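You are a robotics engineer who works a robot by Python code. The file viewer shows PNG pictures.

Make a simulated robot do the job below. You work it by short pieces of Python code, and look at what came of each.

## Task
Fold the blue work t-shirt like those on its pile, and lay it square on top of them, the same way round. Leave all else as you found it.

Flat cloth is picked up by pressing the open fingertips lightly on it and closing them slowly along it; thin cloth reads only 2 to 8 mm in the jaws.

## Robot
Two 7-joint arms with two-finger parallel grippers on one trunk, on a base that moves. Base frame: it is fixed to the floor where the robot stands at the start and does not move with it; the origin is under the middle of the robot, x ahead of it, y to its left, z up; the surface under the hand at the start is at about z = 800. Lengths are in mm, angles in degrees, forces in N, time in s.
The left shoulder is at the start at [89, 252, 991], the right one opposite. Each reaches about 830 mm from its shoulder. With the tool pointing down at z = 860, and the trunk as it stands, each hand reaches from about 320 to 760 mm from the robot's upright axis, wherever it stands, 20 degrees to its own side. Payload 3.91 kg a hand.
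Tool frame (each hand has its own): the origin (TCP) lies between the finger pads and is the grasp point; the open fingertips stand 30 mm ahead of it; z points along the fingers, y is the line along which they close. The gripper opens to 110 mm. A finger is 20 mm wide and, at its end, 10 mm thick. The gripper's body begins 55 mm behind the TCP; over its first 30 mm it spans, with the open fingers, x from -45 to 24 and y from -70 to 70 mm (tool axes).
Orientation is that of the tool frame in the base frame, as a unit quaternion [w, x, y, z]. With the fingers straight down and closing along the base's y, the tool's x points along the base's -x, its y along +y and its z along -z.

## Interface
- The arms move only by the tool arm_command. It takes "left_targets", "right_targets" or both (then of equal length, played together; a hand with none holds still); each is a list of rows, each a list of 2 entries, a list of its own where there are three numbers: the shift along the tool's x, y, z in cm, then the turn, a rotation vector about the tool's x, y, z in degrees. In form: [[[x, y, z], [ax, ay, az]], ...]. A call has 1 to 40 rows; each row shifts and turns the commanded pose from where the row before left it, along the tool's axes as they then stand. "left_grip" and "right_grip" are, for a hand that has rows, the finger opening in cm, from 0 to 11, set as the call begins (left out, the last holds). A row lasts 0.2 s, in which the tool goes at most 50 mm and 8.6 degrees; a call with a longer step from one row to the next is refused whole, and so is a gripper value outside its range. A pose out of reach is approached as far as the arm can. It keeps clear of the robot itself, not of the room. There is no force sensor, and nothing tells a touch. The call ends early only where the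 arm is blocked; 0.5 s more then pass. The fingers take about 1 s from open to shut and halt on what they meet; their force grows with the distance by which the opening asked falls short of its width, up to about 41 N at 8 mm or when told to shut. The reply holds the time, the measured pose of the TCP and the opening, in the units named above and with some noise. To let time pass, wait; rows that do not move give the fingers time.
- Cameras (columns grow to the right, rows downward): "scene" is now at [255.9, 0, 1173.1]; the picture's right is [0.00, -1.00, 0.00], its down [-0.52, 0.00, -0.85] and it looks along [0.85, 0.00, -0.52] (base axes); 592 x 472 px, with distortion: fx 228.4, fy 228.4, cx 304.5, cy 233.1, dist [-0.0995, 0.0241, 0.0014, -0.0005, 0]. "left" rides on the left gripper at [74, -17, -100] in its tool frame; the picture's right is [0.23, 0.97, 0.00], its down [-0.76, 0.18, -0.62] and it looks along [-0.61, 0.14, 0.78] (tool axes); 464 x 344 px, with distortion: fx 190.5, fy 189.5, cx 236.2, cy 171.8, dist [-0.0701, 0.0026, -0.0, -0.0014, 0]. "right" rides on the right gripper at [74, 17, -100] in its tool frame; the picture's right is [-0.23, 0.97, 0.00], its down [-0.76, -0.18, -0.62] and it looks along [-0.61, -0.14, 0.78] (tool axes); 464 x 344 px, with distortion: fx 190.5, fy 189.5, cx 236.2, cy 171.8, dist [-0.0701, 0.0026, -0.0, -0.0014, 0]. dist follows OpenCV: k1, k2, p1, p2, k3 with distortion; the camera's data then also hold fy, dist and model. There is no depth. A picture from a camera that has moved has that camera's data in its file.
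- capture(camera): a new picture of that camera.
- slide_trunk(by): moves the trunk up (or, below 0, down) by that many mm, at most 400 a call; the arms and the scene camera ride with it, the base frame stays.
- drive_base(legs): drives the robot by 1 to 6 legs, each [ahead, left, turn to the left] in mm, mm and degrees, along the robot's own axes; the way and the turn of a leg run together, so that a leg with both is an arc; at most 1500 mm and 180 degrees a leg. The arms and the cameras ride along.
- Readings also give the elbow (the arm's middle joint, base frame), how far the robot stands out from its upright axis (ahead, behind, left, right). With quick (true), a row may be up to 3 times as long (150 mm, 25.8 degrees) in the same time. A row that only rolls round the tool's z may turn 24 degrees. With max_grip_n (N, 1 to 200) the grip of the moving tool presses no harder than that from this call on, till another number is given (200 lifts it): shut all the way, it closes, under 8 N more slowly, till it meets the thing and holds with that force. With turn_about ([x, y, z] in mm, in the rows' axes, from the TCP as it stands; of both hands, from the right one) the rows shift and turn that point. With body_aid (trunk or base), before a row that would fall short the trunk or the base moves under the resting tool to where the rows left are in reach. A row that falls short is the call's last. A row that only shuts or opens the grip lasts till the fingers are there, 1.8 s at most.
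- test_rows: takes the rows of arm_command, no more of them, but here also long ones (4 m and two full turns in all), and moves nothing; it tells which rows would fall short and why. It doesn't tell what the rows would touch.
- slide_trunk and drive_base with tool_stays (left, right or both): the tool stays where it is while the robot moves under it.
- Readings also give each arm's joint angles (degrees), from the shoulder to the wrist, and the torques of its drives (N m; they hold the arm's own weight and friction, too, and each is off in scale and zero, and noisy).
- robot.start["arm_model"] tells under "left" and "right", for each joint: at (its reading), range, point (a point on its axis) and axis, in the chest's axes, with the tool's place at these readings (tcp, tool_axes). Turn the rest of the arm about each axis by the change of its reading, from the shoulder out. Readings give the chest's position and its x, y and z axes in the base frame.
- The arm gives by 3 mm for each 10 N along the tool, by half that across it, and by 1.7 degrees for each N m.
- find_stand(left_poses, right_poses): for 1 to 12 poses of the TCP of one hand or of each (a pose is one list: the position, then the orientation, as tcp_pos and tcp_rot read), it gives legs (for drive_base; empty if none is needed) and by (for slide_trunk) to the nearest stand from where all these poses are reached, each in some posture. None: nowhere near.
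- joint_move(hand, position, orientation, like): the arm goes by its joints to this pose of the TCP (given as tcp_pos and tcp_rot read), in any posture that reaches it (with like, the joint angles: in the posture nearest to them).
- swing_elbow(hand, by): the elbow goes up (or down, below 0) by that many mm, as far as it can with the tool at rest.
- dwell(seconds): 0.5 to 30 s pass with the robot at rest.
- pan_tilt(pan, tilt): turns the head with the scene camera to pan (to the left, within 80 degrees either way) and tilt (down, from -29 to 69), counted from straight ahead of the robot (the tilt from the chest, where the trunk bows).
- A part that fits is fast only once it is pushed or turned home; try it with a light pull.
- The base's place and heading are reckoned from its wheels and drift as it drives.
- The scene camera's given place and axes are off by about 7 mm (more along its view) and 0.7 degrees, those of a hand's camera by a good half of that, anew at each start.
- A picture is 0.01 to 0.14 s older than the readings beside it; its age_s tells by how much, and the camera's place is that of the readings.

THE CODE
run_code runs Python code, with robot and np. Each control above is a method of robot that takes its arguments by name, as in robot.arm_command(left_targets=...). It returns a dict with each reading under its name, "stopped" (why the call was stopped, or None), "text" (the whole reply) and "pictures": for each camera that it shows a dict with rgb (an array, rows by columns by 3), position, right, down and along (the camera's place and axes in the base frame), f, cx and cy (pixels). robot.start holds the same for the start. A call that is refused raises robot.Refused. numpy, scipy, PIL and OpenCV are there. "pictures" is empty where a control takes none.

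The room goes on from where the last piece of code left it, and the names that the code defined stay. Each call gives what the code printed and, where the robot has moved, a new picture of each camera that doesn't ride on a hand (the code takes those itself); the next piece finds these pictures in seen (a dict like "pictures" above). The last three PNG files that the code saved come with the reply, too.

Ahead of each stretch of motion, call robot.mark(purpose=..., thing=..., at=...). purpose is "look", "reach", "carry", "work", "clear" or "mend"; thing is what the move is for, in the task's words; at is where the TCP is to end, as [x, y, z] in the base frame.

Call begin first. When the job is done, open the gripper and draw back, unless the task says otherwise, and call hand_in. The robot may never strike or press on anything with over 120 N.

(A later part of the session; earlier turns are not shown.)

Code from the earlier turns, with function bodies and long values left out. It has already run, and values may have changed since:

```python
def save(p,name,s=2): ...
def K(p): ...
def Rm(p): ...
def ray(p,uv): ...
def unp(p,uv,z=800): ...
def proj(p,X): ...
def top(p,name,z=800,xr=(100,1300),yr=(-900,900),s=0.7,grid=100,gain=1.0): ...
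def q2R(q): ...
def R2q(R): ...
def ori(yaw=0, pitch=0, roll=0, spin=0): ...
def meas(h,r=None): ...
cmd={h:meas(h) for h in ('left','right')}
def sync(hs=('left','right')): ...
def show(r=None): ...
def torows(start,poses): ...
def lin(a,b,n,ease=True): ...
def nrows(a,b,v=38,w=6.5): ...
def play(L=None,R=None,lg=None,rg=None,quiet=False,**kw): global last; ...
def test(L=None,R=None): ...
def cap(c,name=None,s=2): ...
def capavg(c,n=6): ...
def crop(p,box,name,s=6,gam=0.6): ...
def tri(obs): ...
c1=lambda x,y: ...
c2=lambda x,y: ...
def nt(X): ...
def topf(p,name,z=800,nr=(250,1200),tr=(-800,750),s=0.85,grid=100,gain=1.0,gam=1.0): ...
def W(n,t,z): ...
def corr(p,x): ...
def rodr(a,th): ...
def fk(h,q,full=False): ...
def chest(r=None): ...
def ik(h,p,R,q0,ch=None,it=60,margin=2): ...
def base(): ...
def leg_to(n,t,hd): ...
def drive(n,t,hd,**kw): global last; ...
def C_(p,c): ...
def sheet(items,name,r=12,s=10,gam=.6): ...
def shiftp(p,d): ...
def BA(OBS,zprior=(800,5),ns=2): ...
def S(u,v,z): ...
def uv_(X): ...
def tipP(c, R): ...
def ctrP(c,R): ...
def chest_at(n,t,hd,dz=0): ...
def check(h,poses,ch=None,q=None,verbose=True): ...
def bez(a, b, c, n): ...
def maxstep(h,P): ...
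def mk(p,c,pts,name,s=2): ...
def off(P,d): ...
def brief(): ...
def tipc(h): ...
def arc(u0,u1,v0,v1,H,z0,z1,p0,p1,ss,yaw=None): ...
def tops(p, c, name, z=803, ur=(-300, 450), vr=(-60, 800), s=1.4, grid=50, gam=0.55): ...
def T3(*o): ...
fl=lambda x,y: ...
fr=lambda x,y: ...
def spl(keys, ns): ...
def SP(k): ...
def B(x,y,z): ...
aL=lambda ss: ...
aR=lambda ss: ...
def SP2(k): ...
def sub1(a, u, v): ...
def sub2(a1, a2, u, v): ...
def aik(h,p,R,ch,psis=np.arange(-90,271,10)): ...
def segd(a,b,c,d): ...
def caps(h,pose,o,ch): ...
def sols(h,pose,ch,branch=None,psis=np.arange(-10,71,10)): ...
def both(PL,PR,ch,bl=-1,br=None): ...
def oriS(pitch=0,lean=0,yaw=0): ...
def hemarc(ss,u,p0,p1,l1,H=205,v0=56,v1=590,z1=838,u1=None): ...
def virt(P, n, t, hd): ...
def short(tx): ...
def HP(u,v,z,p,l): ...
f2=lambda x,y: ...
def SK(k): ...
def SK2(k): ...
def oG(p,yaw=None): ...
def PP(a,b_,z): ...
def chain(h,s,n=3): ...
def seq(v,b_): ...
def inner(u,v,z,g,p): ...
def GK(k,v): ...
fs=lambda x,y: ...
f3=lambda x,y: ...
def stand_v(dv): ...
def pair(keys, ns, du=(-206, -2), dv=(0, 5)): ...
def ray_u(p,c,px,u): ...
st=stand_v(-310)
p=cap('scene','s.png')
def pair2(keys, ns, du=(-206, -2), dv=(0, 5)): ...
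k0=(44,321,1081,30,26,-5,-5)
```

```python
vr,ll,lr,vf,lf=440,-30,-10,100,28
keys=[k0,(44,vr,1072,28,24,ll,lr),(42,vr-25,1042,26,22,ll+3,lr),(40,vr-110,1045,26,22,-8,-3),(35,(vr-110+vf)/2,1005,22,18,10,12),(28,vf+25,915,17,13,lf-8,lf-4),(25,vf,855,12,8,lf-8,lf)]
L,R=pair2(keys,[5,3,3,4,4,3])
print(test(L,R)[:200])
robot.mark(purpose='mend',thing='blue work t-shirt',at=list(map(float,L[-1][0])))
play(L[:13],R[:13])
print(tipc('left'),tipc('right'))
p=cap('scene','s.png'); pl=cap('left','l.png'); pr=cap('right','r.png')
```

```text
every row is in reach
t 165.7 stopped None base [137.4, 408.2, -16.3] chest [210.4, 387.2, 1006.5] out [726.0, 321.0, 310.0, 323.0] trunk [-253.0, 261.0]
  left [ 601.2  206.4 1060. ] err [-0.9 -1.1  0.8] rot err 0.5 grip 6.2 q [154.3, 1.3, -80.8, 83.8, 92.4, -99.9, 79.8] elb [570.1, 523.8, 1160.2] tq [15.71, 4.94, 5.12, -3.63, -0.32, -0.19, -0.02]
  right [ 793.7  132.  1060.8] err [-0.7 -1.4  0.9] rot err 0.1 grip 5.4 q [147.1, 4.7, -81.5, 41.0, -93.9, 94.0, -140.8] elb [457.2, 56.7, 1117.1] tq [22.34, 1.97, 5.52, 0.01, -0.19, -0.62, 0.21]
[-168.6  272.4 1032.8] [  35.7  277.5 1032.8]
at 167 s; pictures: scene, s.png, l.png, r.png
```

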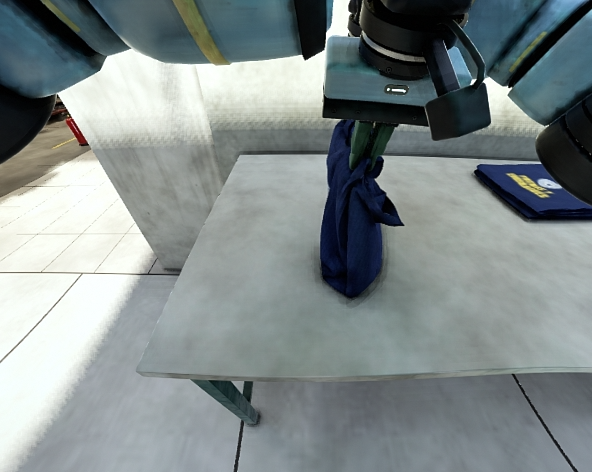

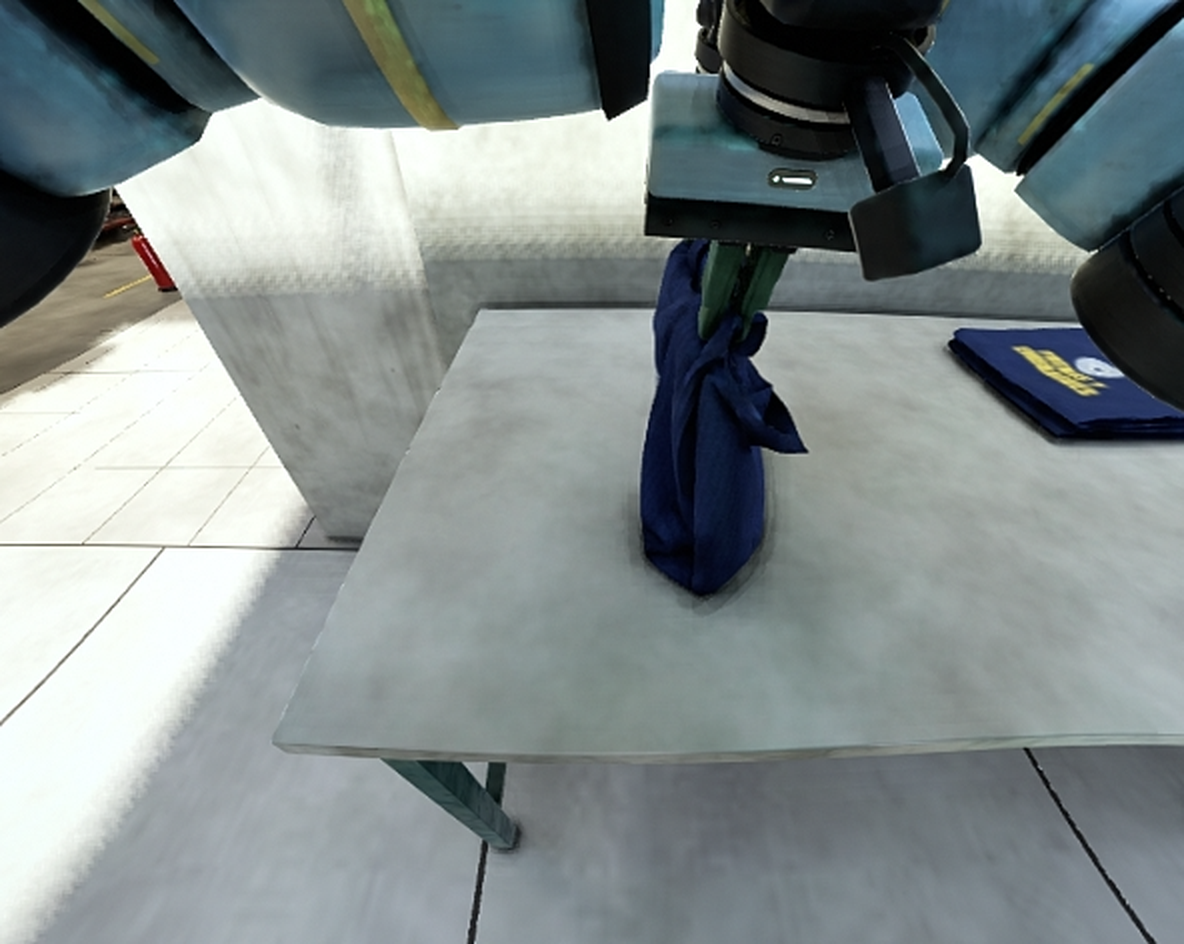

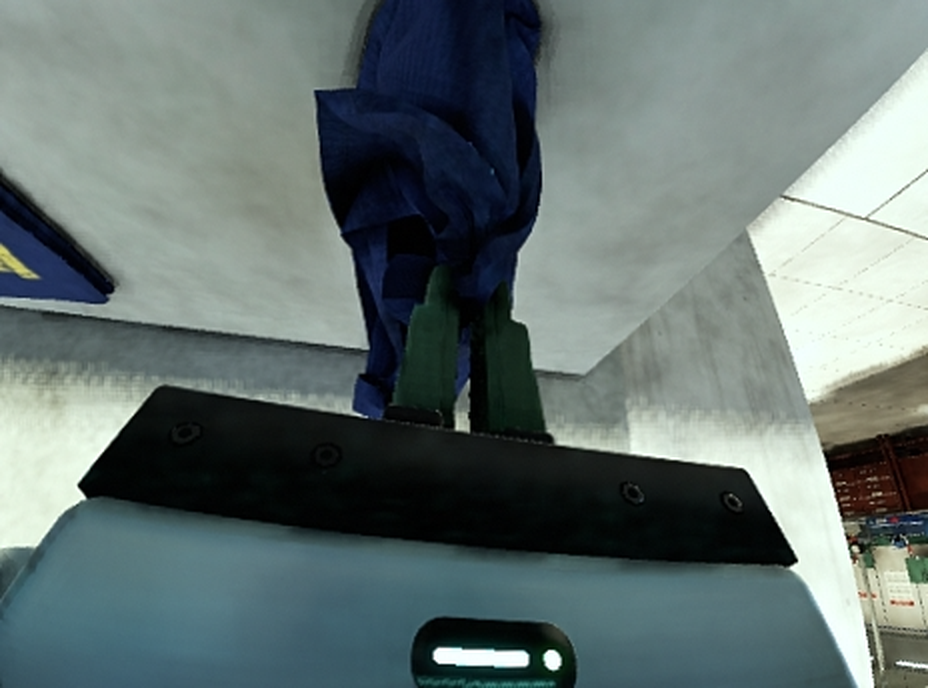

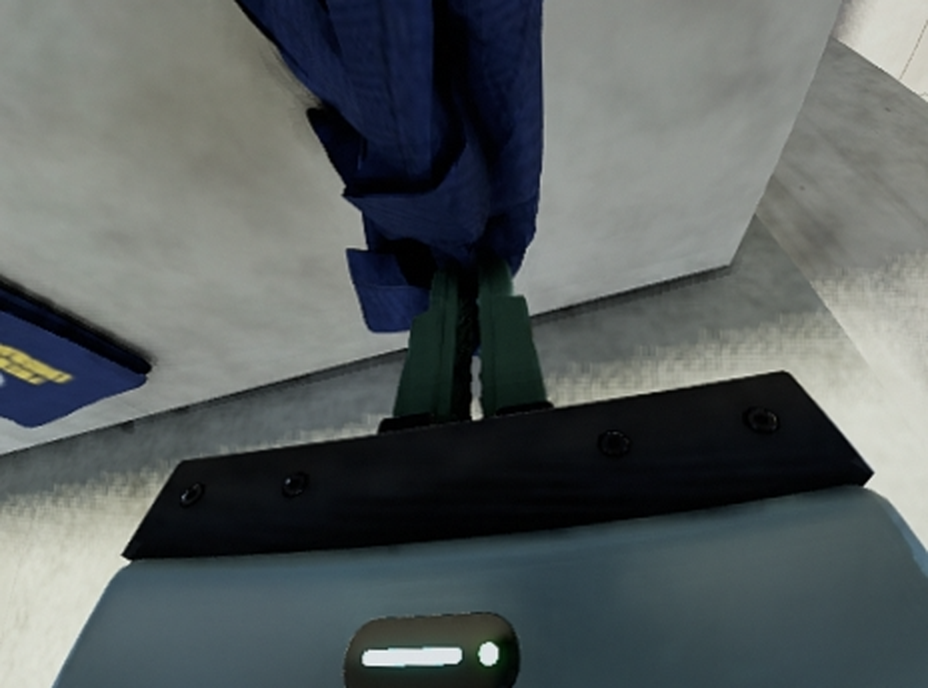

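```python
print(uv_(unp(C_(p,'scene'),[(350,297),(323,278),(382,268)],803)))
keys=[(37,272,1032,24,20,0,4),(35,185,1012,22,18,13,16),(30,130,965,19,15,20,24)]
L,R=pair2(keys,[3,3])
t=test(L,R); print(t[:300])
if 'short' not in t:
    play(L,R)
    print(tipc('left'),tipc('right'))
    p=cap('scene','s.png'); pl=cap('left','l.png'); pr=cap('right','r.png')
```

```text
[[-214.8  288.9  803. ]
 [-175.1  241.   803. ]
 [-145.3  359.7  803. ]]
every row is in reach
t 168.3 stopped None base [137.4, 408.2, -16.3] chest [210.0, 387.0, 1006.5] out [738.0, 321.0, 360.0, 314.0] trunk [-253.0, 261.0]
  left [642.2 331.1 994.9] err [ 0.7 -2.1  3.2] rot err 0.1 grip 6.1 q [151.8, 14.6, -90.2, 98.7, 93.6, -109.0, 80.4] elb [597.6, 597.5, 1136.5] tq [14.99, 1.7, 5.4, -3.7, -0.44, -0.39, 0.02]
  right [835.1 254.5 992.9] err [ 1.5 -3.8  1.4] rot err 0.3 grip 4.8 q [138.3, -7.3, -74.2, 28.6, -87.3, 80.9, -142.8] elb [479.5, 120.8, 1070.3] tq [23.7, 1.86, 4.64, 1.55, 0.25, -0.75, 0.08]
[-174.6  131.8  968.2] [ 30.7 138.1 966.4]
at 169 s; pictures: scene, s.png, l.png, r.png
```

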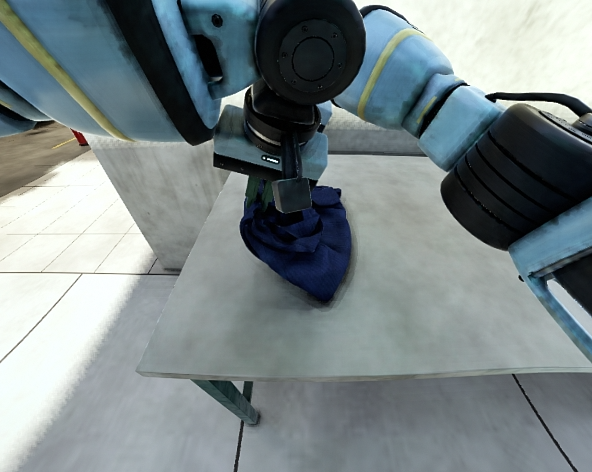

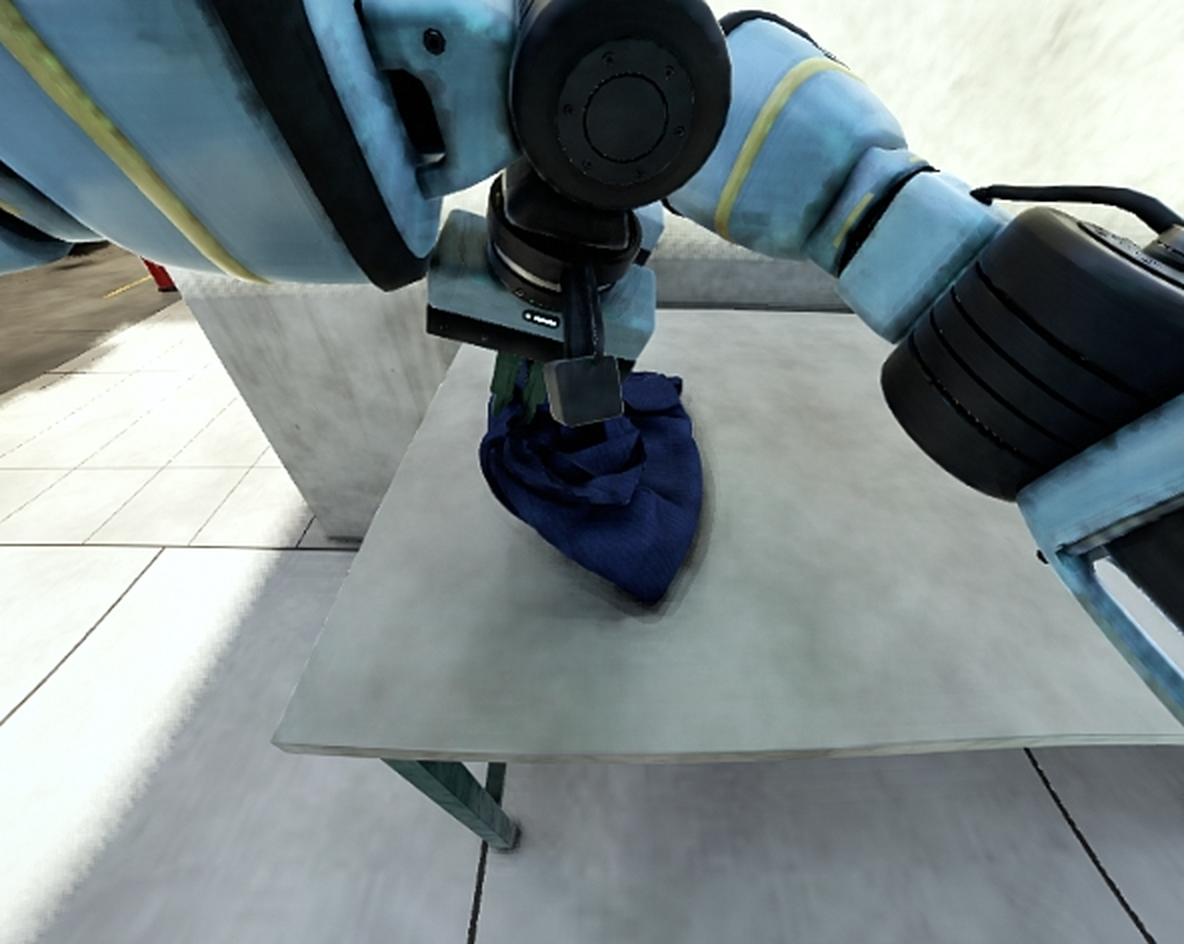

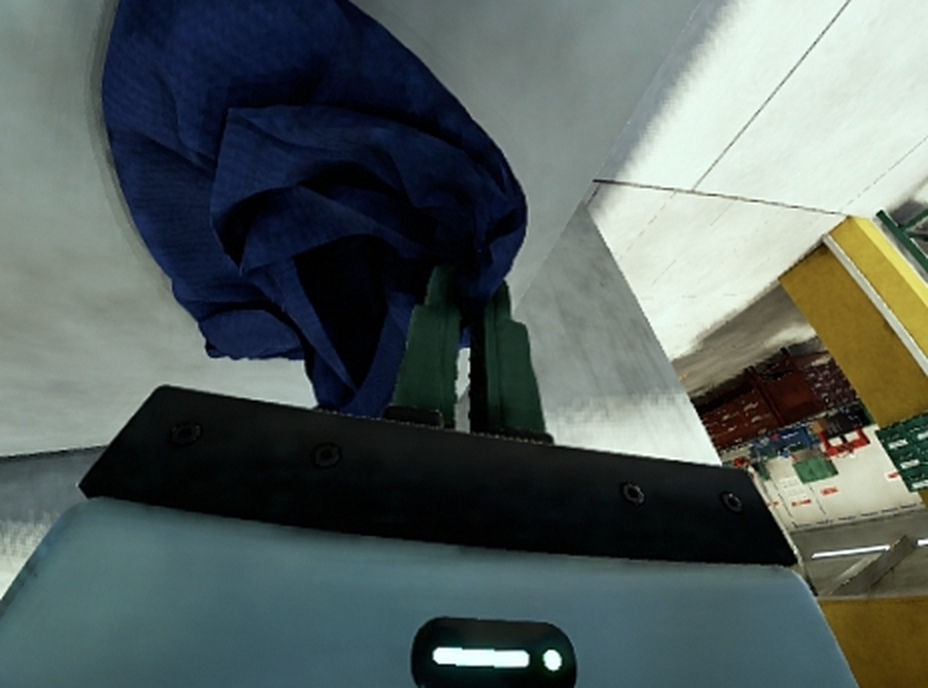

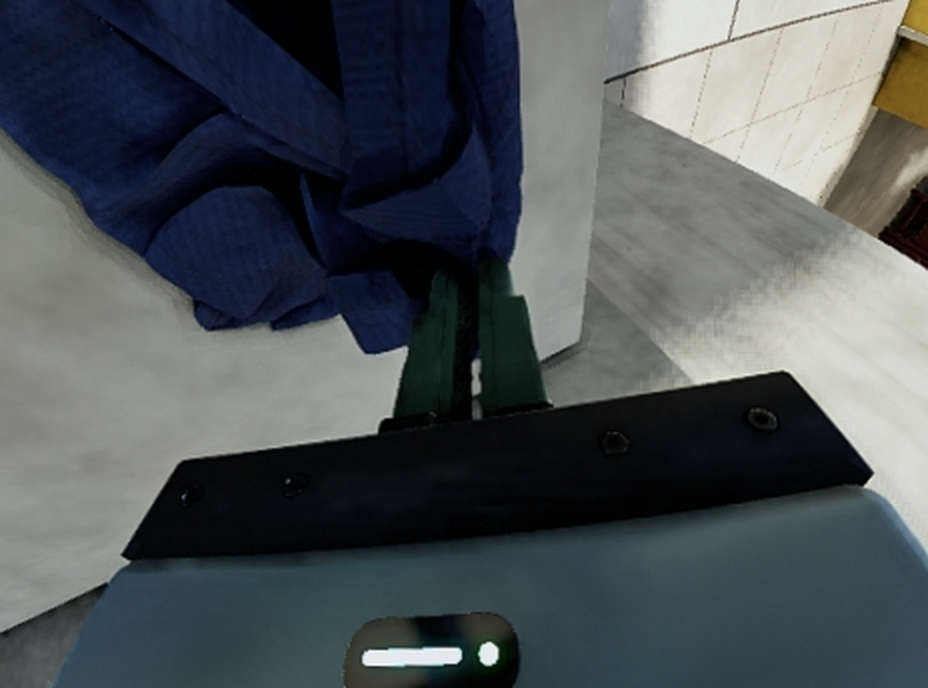

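```python
p=capavg('scene'); pl=capavg('left'); pr=capavg('right')
crop(p,(220,160,380,320),'c1.png',6,.45); crop(pl,(30,0,290,220),'c2.png',4,.45); crop(pr,(0,0,290,200),'c3.png',4,.45)
```

```text
at 169 s; pictures: c1.png, c2.png, c3.png
```

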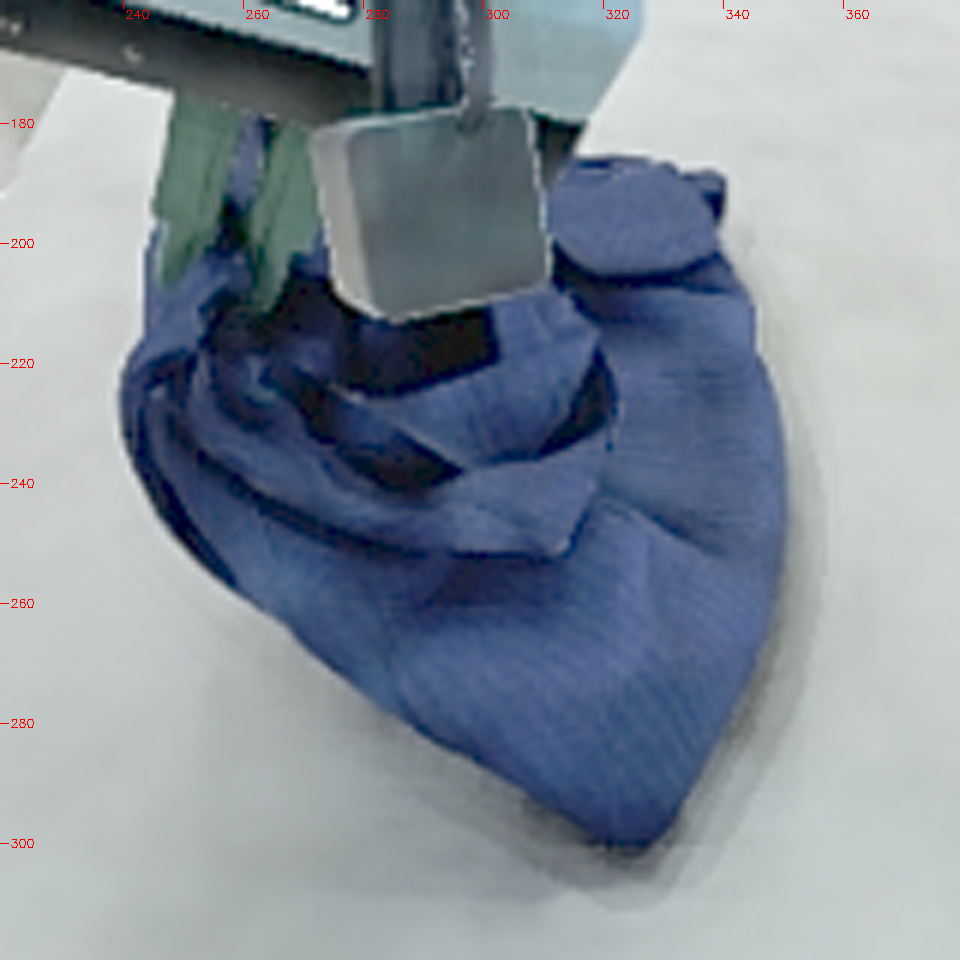

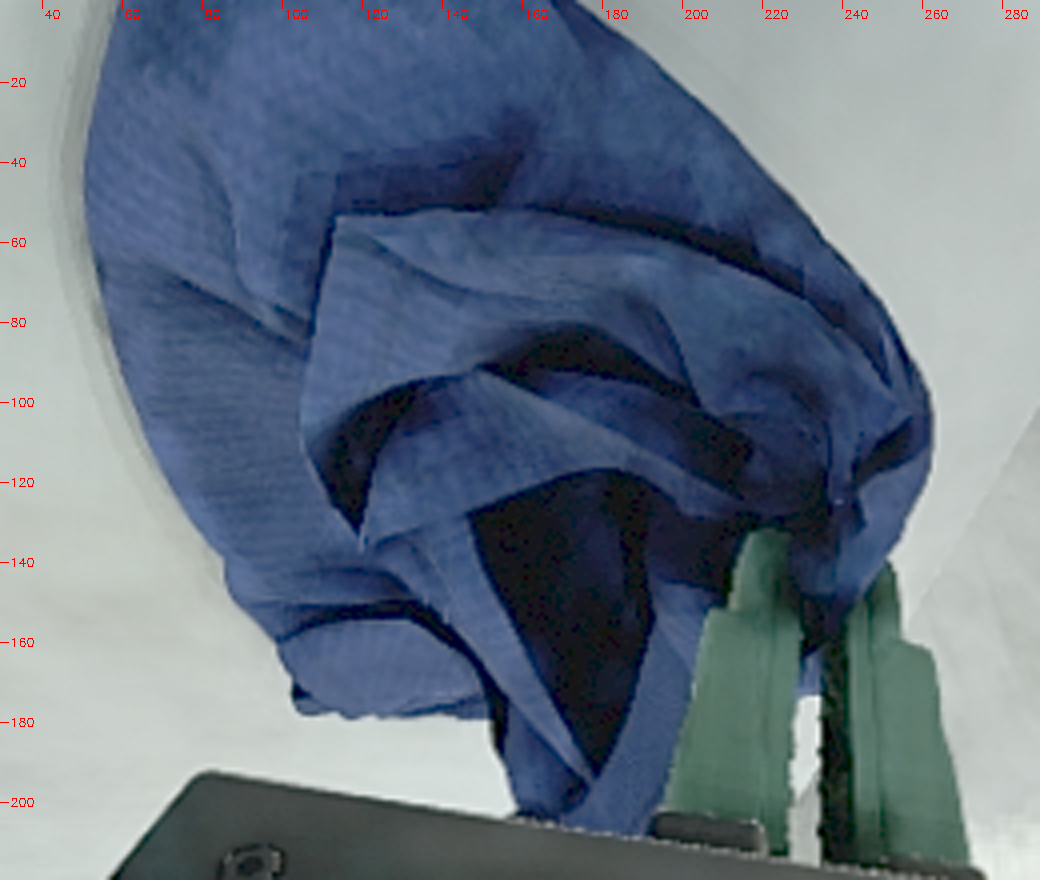

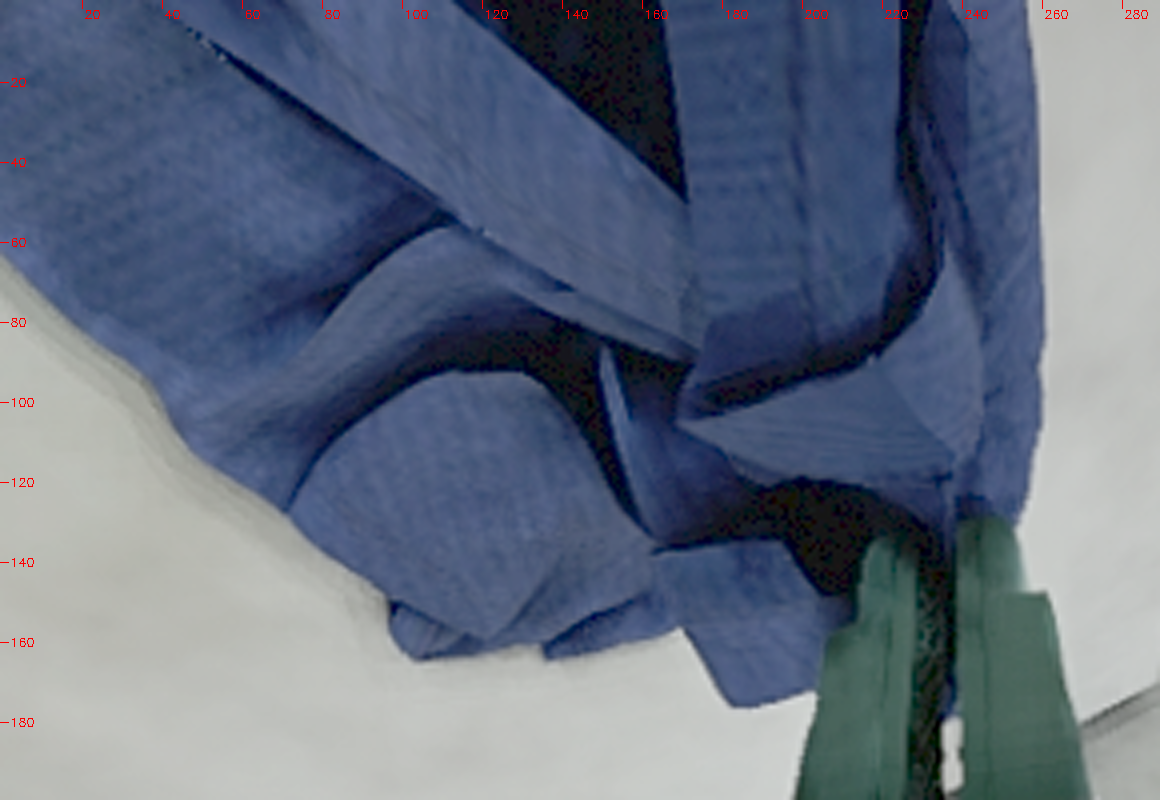

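```python
print(uv_(unp(C_(p,'scene'),[(323,301),(345,268),(350,235),(338,195)],808)))
sync()
keys=[(30,132,967,19,15,20,24),(28,108,925,16,12,20,26)]
L,R=pair2(keys,[2]); print(test(L,R)[:200])
keys=[(28,108,925,16,12,20,26),(26,108,885,14,10,17,26),(25,112,850,12,8,15,26)]
L2,R2=pair2(keys,[2,2]); print(test(L+L2,R+R2)[:200])
```

```text
[[-228.1  240.5  808. ]
 [-152.7  284.1  808. ]
 [ -55.9  303.1  808. ]
 [ 110.1  285.6  808. ]]
every row is in reach
every row is in reach
at 169 s; pictures: scene
```

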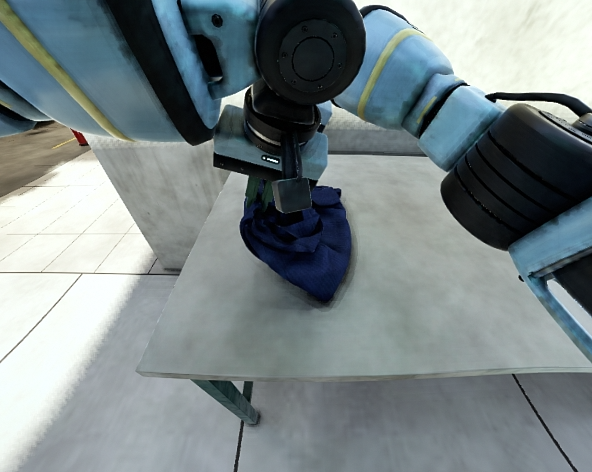

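```python
robot.mark(purpose='mend',thing='blue work t-shirt',at=list(map(float,L2[-1][0])))
play(L+L2[:3],R+R2[:3])
print(tipc('left'),tipc('right'))
p=capavg('scene'); pl=capavg('left'); pr=capavg('right')
crop(p,(200,160,400,330),'c1.png',5,.45); crop(pl,(0,0,330,240),'c2.png',3,.45); crop(pr,(0,0,330,240),'c3.png',3,.45)
```

```text
t 170.9 stopped None base [137.4, 408.1, -16.3] chest [210.1, 387.1, 1006.8] out [740.0, 321.0, 403.0, 315.0] trunk [-253.0, 261.0]
  left [645.9 357.9 891.8] err [-1.4  2.5 -3.2] rot err 0.5 grip 6.1 q [144.6, 20.9, -98.0, 106.8, 91.1, -98.0, 81.8] elb [614.7, 628.1, 1093.1] tq [15.63, 1.13, 5.85, -2.39, -0.26, -0.34, 0.07]
  right [837.2 277.7 890.2] err [-1.4  0.1 -3.3] rot err 0.0 grip 4.8 q [128.6, -8.6, -75.1, 29.0, -87.0, 75.9, -142.4] elb [489.5, 126.8, 1014.6] tq [23.4, 0.51, 4.84, 1.87, 0.35, -0.52, 0.22]
[-182.7  107.1  863.7] [ 22.1 114.6 863.6]
at 171 s; pictures: scene, c1.png, c2.png, c3.png
```

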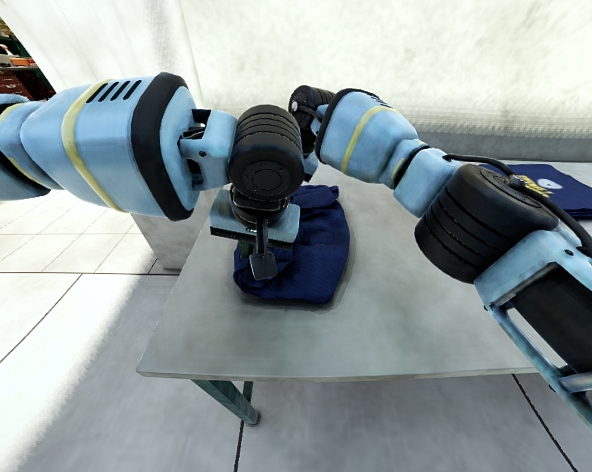

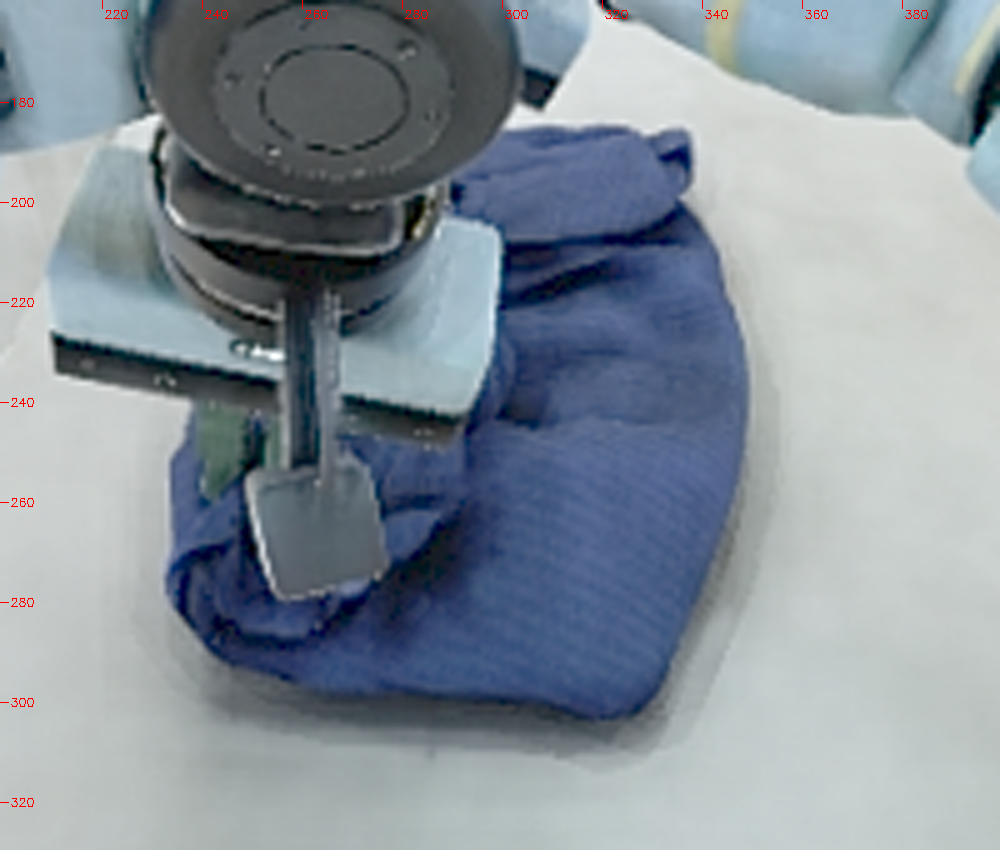

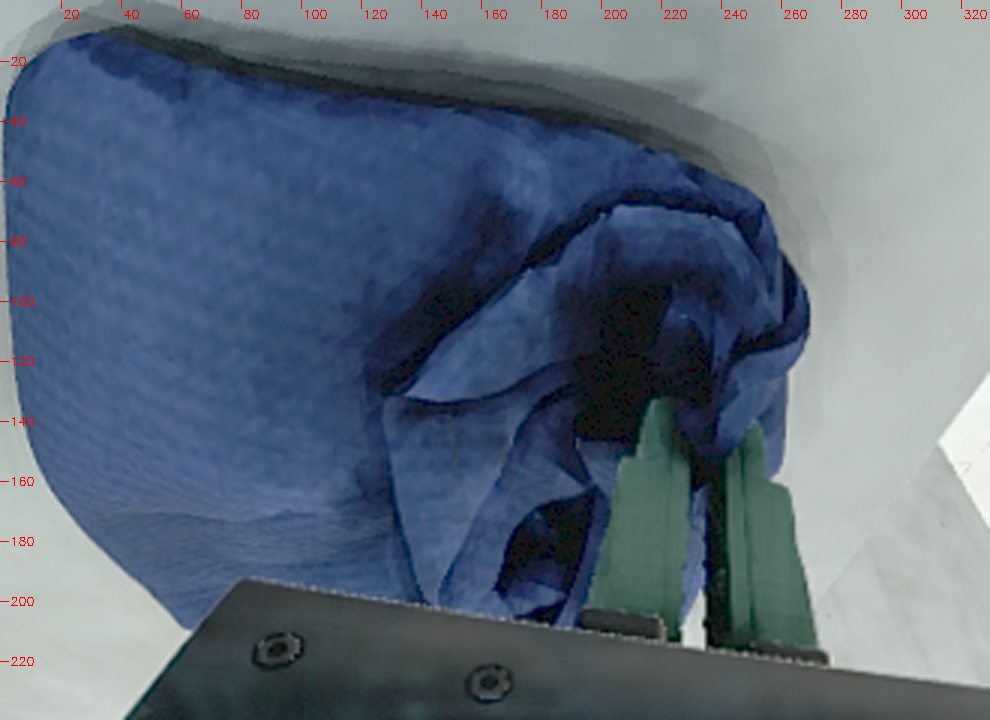

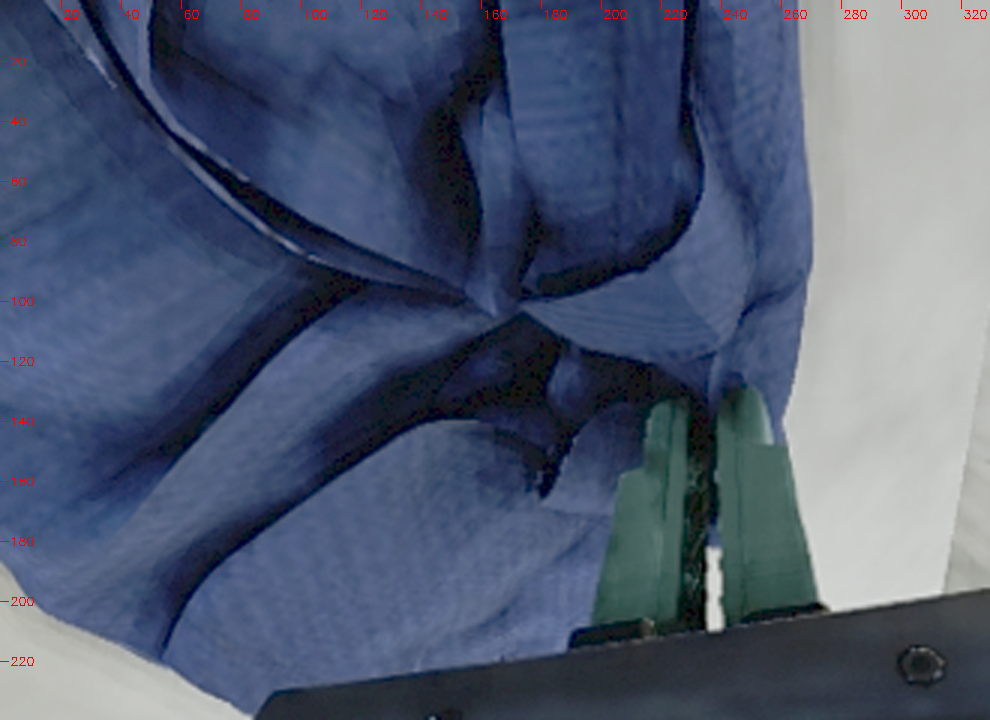

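```python
L0=cmd['left']; R0=cmd['right']
robot.mark(purpose='clear',thing='blue work t-shirt',at=list(map(float,S(-130,-10,1010))))
Lk=[off(L0,[0,0,-8])]*1; Rk=[off(R0,[0,0,-8])]*1
LA=HP(-182,90,930,14,10); RA=HP(22,125,930,10,26)
LB=HP(-110,-20,985,18,-25); RB=HP(10,430,1000,15,22)
L=Lk*3+lin(Lk[0],LA,3,False)+lin(LA,LB,8); R=Rk*3+lin(Rk[0],RA,3,False)+lin(RA,RB,8)
t=test(L,R); print(t[:400])
if 'short' not in t:
    play(L,R,5,5)
    p=capavg('scene'); pl=capavg('left'); pr=capavg('right')
    crop(p,(200,160,400,330),'c1.png',5,.45); crop(pl,(0,0,464,260),'c2.png',2.5,.45); crop(pr,(0,0,464,260),'c3.png',2.5,.45)
```

```text
every row is in reach
t 174.4 stopped None base [137.4, 408.2, -16.3] chest [210.7, 387.2, 1004.8] out [695.0, 321.0, 571.0, 502.0] trunk [-253.0, 261.0]
  left [ 761.1  476.6 1008.3] err [-0.8  2.4 -2.6] rot err 0.3 grip 50.2 q [140.2, 52.5, -78.5, 94.2, 108.4, -82.3, 38.0] elb [573.8, 803.3, 1054.7] tq [15.63, -2.83, 6.13, -1.31, 0.06, 0.34, 0.06]
  right [ 712.7   -6.7 1025.1] err [-6.3  6.4 -1.8] rot err 0.4 grip 50.0 q [135.9, 36.2, -68.8, 66.9, -83.1, 93.0, -145.2] elb [375.2, -102.0, 1051.9] tq [21.89, -0.83, 6.9, 0.5, 0.13, -0.53, 0.2]
at 174 s; pictures: scene, c1.png, c2.png, c3.png
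```

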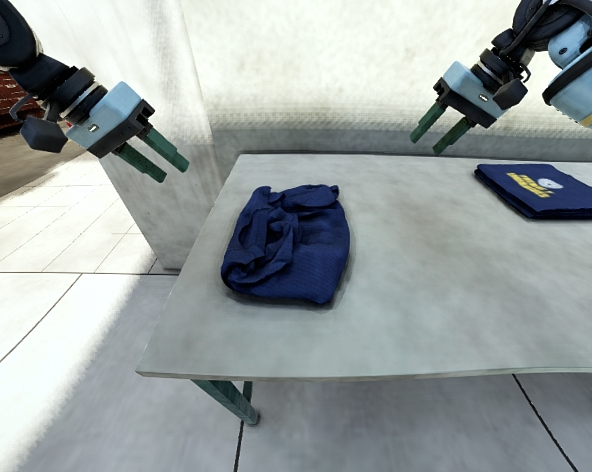

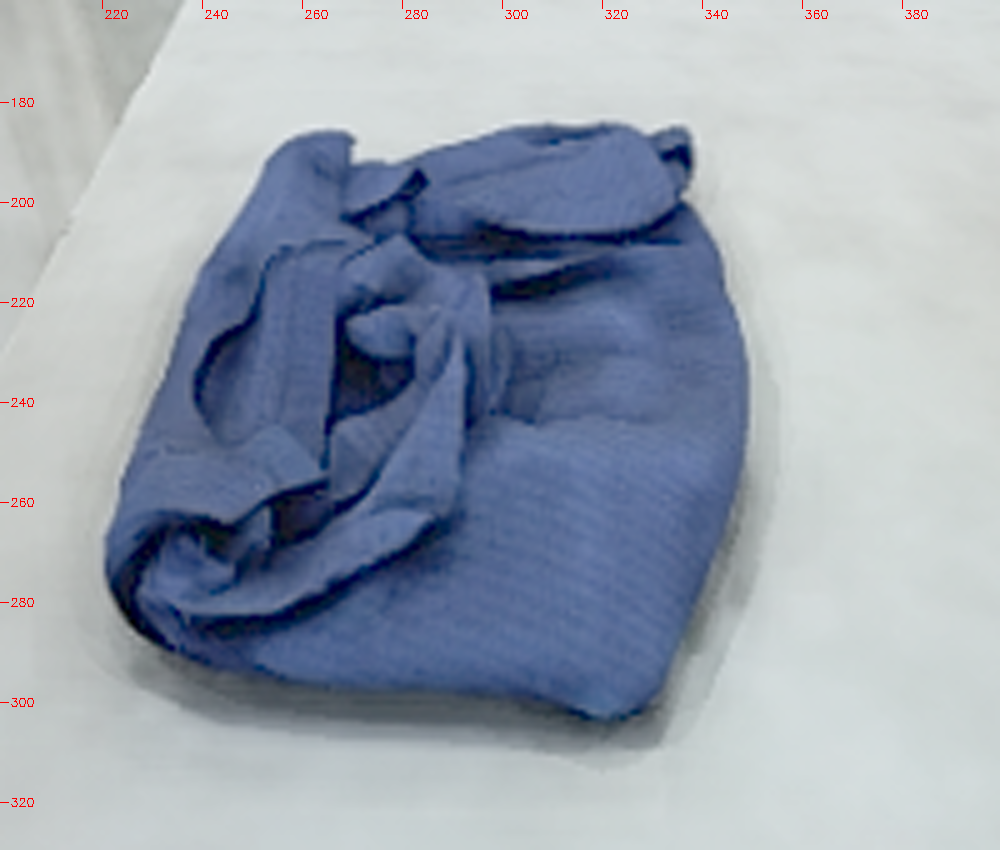

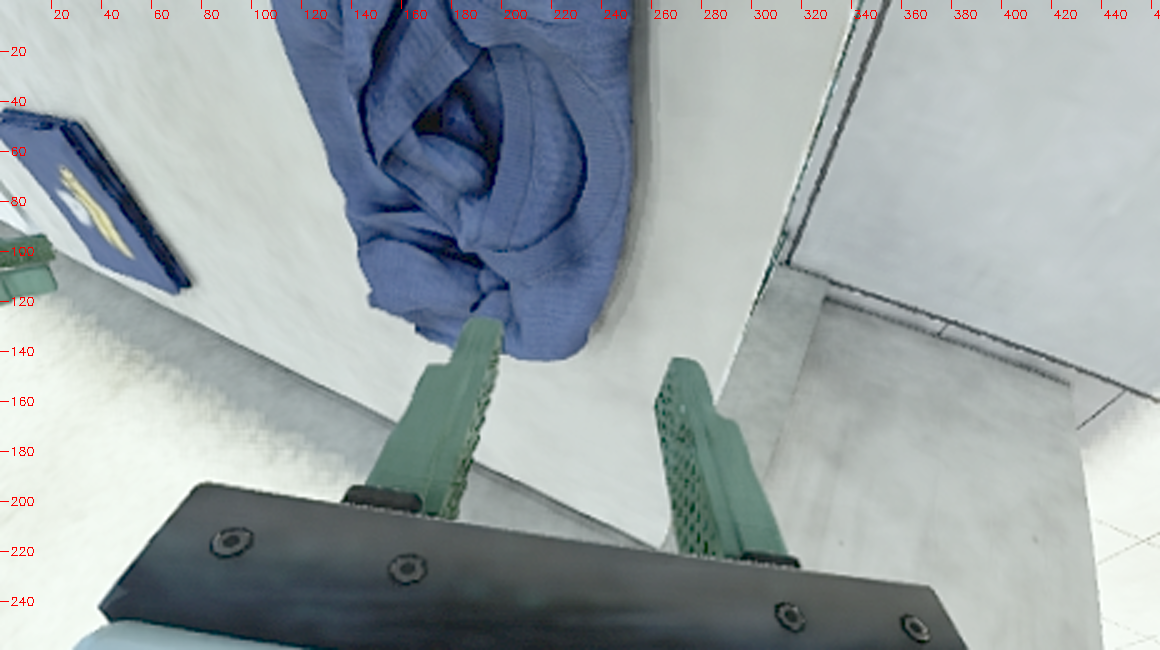

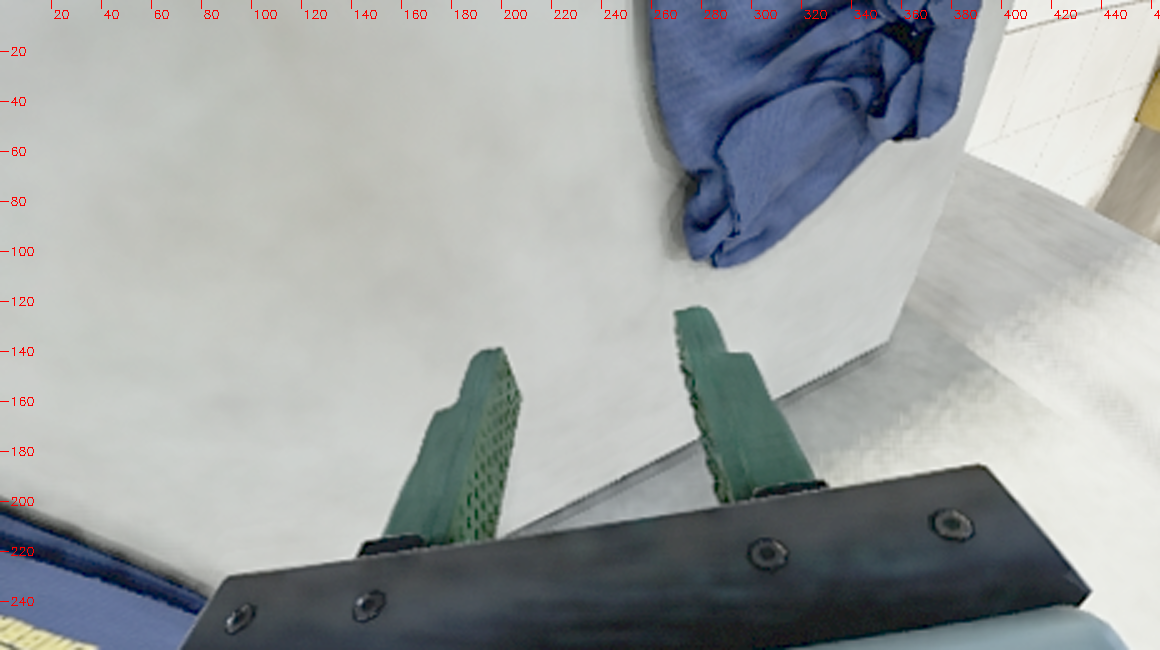

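```python
p=capavg('scene',10); pl=capavg('left',8); pr=capavg('right',8)
_=tops(p,'scene','t1.png',835,(-280,200),(0,360),2.2,gam=.45)
_=tops(pl,'left','t2.png',835,(-280,200),(0,360),2.2,gam=.45)
_=tops(pr,'right','t3.png',830,(-280,200),(0,360),2.2,gam=.45)
```

```text
at 174 s; pictures: t1.png, t2.png, t3.png
```

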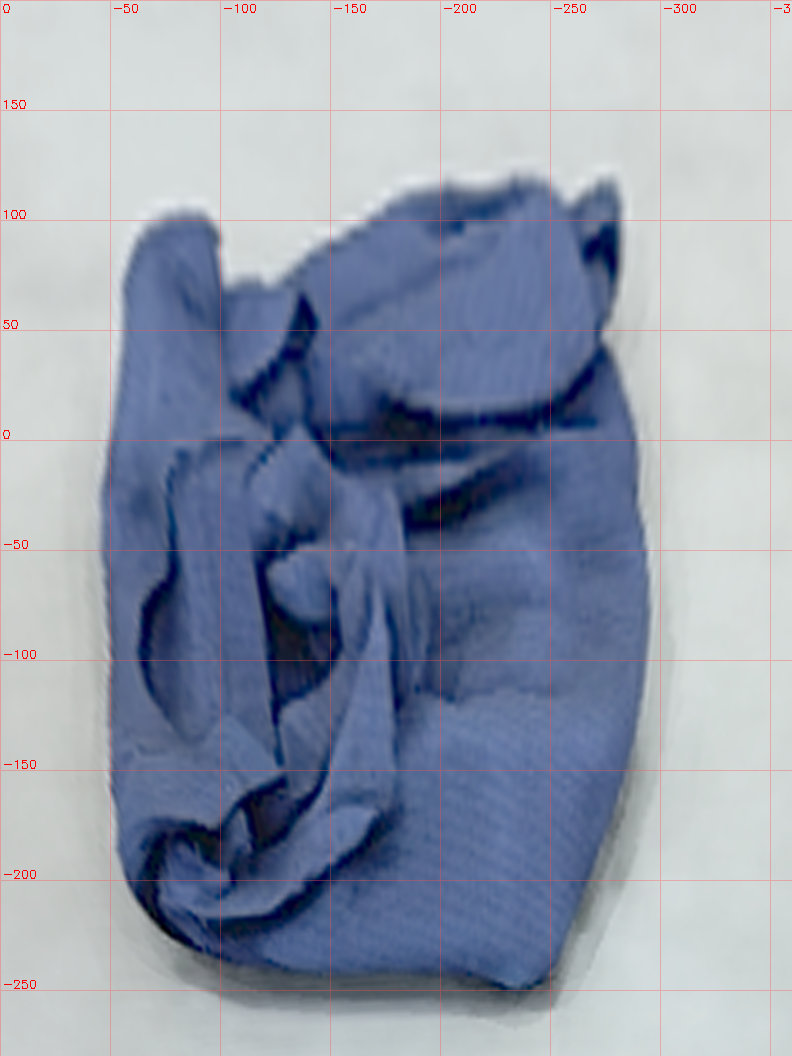

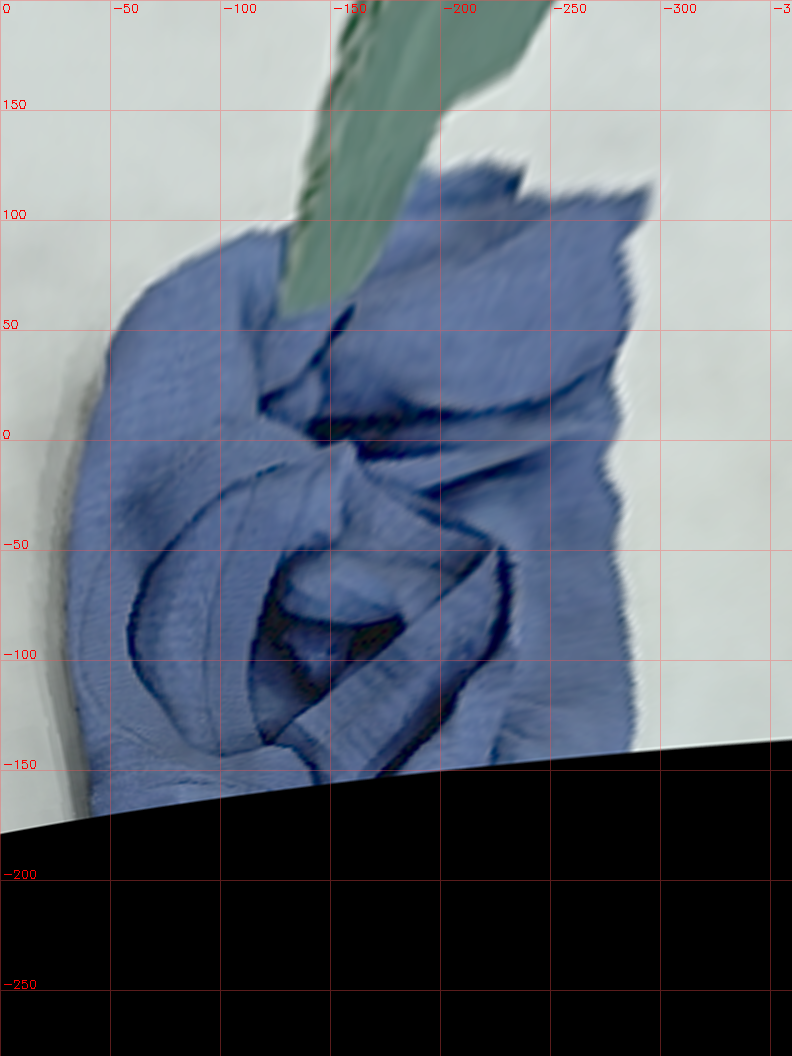

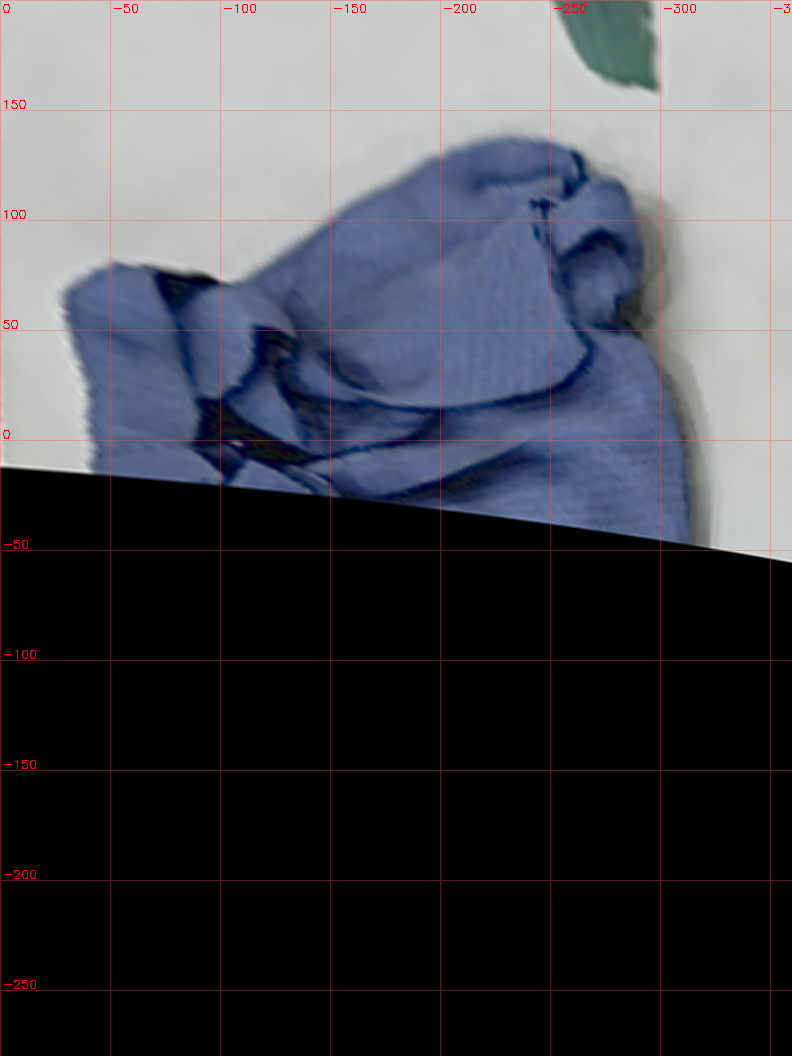

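```python
crop(p,(215,180,345,310),'c1.png',8,.42); crop(pl,(110,0,260,150),'c2.png',7,.42); crop(pr,(255,0,400,115),'c3.png',7,.42)
cs,cl,cr=C_(p,'scene'),C_(pl,'left'),C_(pr,'right')
print('apex',T3((cs,(292.5,228)),(cl,(152,64))))
print('collar near tip',T3((cs,(255,246)),(cl,(192,18))))
print('collar far tip',T3((cs,(280,207)),(cl,(184,100))))
```

```text
apex (array([-83.2, 179.5, 860.5]), [11.4, 11.4])
collar near tip (array([-144.9,  111.1,  851.8]), [0.3, 0.3])
collar far tip (array([-17.9, 142. , 853. ]), [1.4, 1.4])
at 174 s; pictures: c1.png, c2.png, c3.png
```

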